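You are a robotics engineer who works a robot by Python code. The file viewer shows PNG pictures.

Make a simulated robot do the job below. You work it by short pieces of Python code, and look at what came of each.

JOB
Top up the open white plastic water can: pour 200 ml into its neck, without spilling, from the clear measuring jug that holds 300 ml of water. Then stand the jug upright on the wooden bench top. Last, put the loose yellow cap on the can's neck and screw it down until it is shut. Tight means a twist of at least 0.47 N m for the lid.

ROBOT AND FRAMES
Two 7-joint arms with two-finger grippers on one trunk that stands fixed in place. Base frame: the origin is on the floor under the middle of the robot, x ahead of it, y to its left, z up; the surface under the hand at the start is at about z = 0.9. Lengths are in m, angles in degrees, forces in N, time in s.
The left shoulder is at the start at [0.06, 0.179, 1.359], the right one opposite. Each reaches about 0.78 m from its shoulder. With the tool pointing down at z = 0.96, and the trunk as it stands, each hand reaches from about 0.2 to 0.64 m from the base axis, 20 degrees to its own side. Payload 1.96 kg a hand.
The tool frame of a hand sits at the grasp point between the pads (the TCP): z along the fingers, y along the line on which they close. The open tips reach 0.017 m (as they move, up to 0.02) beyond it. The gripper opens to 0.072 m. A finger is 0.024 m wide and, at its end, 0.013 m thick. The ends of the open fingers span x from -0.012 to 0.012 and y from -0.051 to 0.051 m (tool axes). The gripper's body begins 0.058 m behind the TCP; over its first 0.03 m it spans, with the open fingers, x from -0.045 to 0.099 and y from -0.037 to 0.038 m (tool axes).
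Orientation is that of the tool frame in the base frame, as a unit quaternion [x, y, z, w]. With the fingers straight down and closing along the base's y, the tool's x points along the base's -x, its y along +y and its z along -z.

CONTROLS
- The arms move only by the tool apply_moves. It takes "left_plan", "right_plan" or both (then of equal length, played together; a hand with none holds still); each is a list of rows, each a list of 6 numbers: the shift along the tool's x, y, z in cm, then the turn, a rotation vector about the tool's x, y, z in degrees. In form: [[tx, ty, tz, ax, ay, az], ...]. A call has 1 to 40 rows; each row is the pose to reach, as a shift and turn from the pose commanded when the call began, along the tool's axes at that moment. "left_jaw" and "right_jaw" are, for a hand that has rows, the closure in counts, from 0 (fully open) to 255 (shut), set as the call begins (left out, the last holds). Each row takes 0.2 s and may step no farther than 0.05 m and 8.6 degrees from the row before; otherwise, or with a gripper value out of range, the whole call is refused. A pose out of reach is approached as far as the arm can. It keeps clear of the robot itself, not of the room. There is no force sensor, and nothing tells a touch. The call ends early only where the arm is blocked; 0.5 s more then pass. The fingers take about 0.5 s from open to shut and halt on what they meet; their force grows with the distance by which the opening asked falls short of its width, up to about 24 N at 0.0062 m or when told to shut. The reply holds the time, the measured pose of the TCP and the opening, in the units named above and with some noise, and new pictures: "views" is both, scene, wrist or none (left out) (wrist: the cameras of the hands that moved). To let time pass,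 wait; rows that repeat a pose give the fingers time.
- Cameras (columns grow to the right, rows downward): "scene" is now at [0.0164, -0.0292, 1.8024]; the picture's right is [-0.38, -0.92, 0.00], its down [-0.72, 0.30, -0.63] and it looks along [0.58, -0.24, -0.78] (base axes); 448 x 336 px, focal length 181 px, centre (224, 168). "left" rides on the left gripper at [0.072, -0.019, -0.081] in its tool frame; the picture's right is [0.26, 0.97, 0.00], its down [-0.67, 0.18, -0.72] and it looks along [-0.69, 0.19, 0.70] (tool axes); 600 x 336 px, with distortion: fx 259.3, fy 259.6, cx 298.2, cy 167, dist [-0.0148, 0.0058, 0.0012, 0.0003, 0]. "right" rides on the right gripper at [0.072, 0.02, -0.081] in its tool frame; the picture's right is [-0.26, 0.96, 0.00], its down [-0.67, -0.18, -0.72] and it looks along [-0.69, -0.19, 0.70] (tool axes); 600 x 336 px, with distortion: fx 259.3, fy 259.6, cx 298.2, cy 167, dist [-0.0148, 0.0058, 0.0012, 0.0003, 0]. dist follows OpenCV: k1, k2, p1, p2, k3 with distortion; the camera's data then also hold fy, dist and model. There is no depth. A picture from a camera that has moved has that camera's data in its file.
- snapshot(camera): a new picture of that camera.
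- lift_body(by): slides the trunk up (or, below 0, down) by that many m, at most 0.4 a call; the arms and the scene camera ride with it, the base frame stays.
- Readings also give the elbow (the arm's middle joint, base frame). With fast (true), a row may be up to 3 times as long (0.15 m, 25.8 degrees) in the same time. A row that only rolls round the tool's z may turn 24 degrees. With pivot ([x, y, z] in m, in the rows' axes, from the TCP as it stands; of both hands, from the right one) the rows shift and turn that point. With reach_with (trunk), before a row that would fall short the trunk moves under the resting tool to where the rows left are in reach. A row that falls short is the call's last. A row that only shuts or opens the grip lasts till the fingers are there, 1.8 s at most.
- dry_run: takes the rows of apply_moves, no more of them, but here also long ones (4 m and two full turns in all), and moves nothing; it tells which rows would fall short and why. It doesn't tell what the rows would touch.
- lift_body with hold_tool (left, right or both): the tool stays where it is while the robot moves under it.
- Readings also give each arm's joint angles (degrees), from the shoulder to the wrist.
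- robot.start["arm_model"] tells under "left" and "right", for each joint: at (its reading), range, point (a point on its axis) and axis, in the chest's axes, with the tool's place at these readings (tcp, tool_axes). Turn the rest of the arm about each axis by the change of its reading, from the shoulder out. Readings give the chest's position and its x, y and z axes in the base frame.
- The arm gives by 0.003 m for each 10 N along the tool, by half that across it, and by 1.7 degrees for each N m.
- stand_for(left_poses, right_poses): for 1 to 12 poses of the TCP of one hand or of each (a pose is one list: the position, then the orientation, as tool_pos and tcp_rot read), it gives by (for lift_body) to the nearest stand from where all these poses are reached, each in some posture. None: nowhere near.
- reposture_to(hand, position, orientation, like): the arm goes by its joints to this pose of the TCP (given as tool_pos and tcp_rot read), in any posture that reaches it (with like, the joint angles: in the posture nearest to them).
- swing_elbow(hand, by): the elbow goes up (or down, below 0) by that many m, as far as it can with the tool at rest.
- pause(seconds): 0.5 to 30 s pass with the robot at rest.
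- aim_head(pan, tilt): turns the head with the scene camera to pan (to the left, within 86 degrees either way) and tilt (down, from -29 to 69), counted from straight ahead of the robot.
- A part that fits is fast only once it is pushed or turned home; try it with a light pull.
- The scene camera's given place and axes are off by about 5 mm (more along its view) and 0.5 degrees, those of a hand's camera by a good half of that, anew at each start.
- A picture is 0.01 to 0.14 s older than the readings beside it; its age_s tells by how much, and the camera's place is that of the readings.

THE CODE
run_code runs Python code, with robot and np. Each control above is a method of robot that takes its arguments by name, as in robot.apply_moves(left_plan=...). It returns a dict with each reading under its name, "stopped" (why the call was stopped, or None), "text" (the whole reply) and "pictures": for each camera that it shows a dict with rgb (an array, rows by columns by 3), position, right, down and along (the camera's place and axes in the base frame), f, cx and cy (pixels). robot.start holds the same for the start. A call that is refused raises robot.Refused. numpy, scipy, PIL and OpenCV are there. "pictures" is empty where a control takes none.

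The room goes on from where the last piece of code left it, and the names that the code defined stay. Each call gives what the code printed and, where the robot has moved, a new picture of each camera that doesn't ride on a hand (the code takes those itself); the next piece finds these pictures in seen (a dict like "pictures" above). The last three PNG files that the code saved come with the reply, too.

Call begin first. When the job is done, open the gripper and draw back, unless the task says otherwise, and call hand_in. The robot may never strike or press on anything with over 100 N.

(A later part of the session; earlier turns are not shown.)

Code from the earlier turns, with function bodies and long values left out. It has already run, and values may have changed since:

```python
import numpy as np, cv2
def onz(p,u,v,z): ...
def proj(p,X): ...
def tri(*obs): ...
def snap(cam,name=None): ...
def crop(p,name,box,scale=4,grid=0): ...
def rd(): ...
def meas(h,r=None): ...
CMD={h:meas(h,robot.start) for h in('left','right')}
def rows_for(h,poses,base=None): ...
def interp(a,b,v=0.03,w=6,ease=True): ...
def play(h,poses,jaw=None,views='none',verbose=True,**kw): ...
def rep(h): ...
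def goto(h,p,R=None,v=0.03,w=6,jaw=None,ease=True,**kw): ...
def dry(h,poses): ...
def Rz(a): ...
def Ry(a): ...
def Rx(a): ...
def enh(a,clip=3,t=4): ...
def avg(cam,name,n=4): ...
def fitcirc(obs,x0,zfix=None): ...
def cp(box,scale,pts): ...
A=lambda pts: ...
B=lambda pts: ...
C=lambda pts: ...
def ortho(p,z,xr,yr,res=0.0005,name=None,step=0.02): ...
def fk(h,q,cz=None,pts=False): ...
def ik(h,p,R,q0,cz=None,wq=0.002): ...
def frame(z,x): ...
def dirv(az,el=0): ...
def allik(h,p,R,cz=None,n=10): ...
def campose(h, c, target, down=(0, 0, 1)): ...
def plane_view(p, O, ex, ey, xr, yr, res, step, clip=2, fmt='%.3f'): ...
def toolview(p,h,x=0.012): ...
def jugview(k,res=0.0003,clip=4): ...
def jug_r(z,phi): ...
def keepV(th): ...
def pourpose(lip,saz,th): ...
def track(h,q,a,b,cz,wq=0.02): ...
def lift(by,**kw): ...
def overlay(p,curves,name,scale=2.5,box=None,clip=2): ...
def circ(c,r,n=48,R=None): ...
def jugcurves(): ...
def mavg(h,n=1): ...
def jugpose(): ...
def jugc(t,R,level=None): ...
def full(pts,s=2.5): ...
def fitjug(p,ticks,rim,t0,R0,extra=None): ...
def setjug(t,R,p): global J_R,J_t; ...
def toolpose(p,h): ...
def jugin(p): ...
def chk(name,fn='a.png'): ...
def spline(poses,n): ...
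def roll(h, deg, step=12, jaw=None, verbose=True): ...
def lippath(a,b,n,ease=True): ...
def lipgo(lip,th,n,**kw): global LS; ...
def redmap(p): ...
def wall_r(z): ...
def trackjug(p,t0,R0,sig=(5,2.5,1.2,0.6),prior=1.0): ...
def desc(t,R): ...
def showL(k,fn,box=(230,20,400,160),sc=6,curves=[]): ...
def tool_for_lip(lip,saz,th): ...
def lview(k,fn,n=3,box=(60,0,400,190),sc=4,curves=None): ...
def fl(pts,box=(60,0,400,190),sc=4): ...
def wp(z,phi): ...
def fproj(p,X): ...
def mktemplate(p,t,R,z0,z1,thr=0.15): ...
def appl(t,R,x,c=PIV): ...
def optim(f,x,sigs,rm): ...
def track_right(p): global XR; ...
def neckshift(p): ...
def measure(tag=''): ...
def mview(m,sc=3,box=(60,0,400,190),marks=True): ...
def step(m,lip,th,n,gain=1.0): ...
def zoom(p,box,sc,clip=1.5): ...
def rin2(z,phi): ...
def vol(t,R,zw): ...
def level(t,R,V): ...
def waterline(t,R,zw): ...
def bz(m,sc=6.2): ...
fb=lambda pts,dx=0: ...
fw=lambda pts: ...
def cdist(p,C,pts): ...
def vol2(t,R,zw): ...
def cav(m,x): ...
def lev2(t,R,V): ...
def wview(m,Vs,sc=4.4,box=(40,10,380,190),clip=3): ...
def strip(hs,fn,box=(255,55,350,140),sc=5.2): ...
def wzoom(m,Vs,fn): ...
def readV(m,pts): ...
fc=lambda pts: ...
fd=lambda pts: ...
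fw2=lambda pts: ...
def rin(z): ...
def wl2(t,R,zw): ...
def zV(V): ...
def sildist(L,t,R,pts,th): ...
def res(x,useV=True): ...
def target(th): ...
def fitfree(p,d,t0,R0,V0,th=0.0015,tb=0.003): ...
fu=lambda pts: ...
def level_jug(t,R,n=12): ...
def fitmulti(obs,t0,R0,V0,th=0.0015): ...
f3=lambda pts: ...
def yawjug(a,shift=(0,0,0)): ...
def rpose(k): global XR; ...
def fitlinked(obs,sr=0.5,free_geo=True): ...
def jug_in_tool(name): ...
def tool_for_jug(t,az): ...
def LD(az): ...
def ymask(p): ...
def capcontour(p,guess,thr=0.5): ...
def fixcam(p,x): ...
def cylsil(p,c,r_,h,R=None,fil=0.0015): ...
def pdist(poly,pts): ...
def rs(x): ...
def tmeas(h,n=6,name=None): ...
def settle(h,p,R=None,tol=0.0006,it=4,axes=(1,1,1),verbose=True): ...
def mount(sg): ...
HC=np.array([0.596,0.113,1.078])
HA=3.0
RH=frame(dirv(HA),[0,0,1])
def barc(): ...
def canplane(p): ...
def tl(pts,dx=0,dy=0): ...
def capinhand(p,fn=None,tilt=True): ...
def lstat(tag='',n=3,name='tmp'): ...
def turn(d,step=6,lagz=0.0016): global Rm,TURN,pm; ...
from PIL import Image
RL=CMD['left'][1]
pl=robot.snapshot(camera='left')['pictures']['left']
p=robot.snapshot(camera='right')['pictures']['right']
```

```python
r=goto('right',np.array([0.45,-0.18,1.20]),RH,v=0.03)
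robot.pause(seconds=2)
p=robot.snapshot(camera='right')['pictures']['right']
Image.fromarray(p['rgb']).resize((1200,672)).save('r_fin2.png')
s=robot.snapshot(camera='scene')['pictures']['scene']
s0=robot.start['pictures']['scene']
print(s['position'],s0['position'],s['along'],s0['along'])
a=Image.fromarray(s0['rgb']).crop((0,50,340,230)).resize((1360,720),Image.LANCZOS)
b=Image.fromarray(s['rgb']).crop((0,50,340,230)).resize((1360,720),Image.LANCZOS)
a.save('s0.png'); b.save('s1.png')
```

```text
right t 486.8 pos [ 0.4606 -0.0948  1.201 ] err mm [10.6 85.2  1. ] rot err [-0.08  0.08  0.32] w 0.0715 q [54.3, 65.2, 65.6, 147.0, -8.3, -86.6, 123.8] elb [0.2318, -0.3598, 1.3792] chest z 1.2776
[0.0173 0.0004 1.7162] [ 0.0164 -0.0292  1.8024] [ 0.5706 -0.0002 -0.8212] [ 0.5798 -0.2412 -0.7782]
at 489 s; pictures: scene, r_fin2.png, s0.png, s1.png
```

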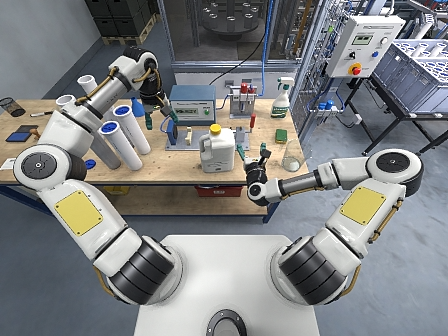

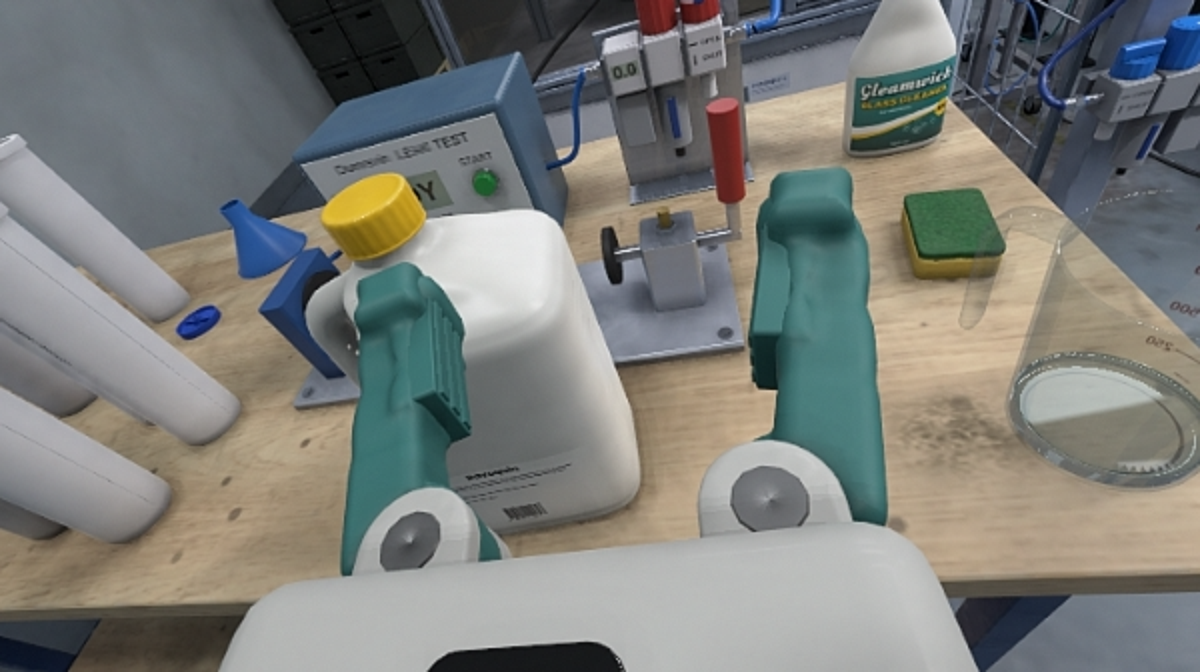

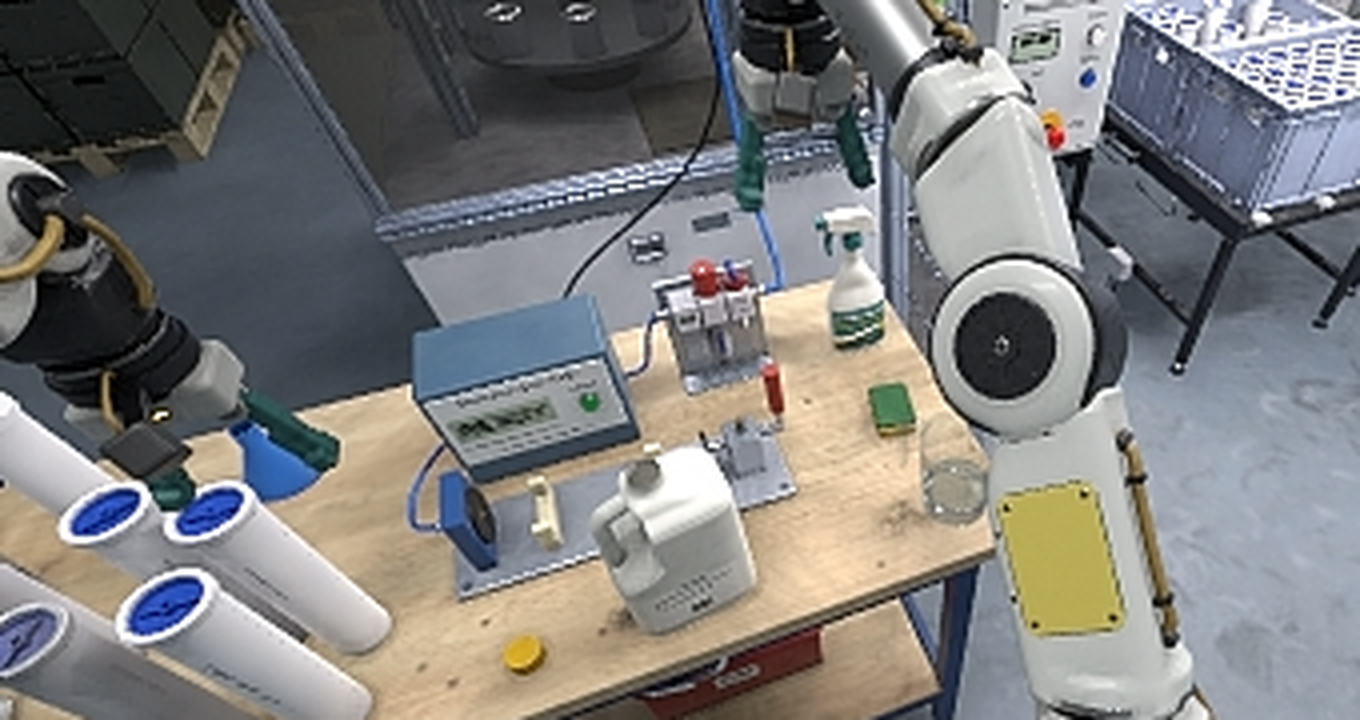

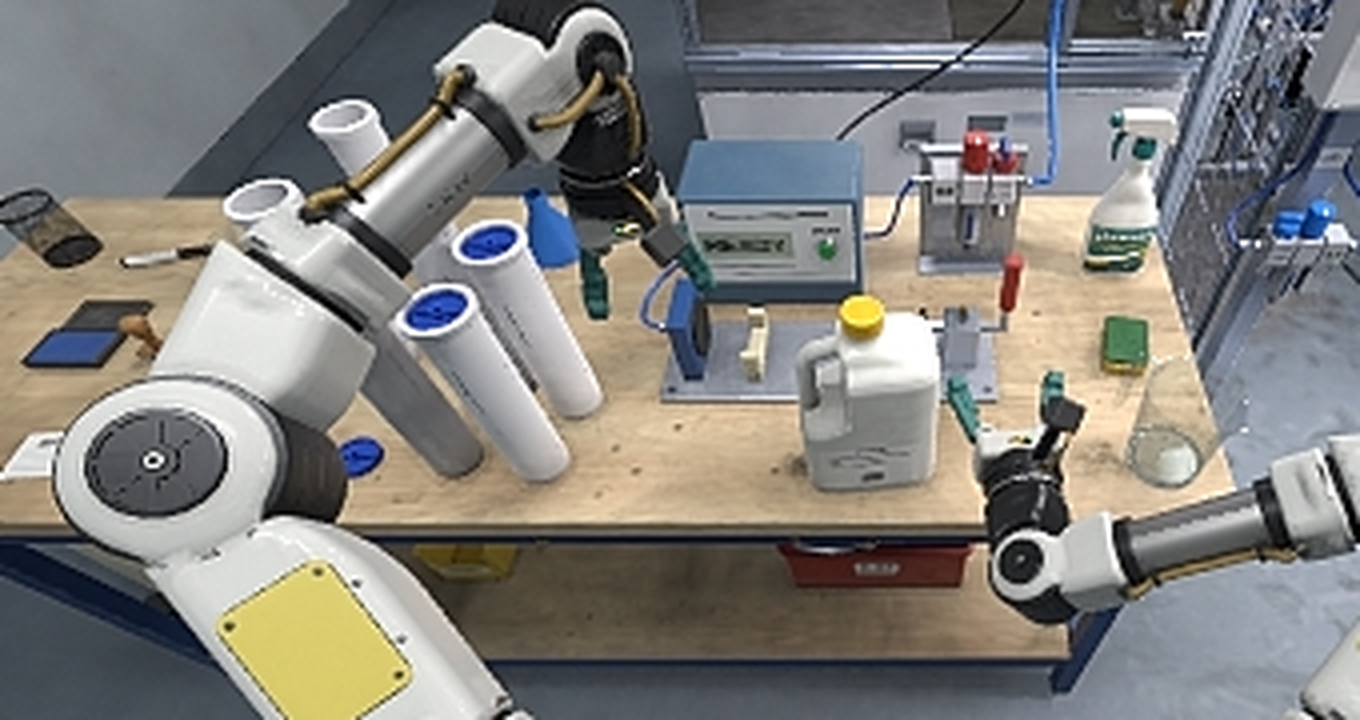

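Request:
hand_in()

```text
Handed in.
```

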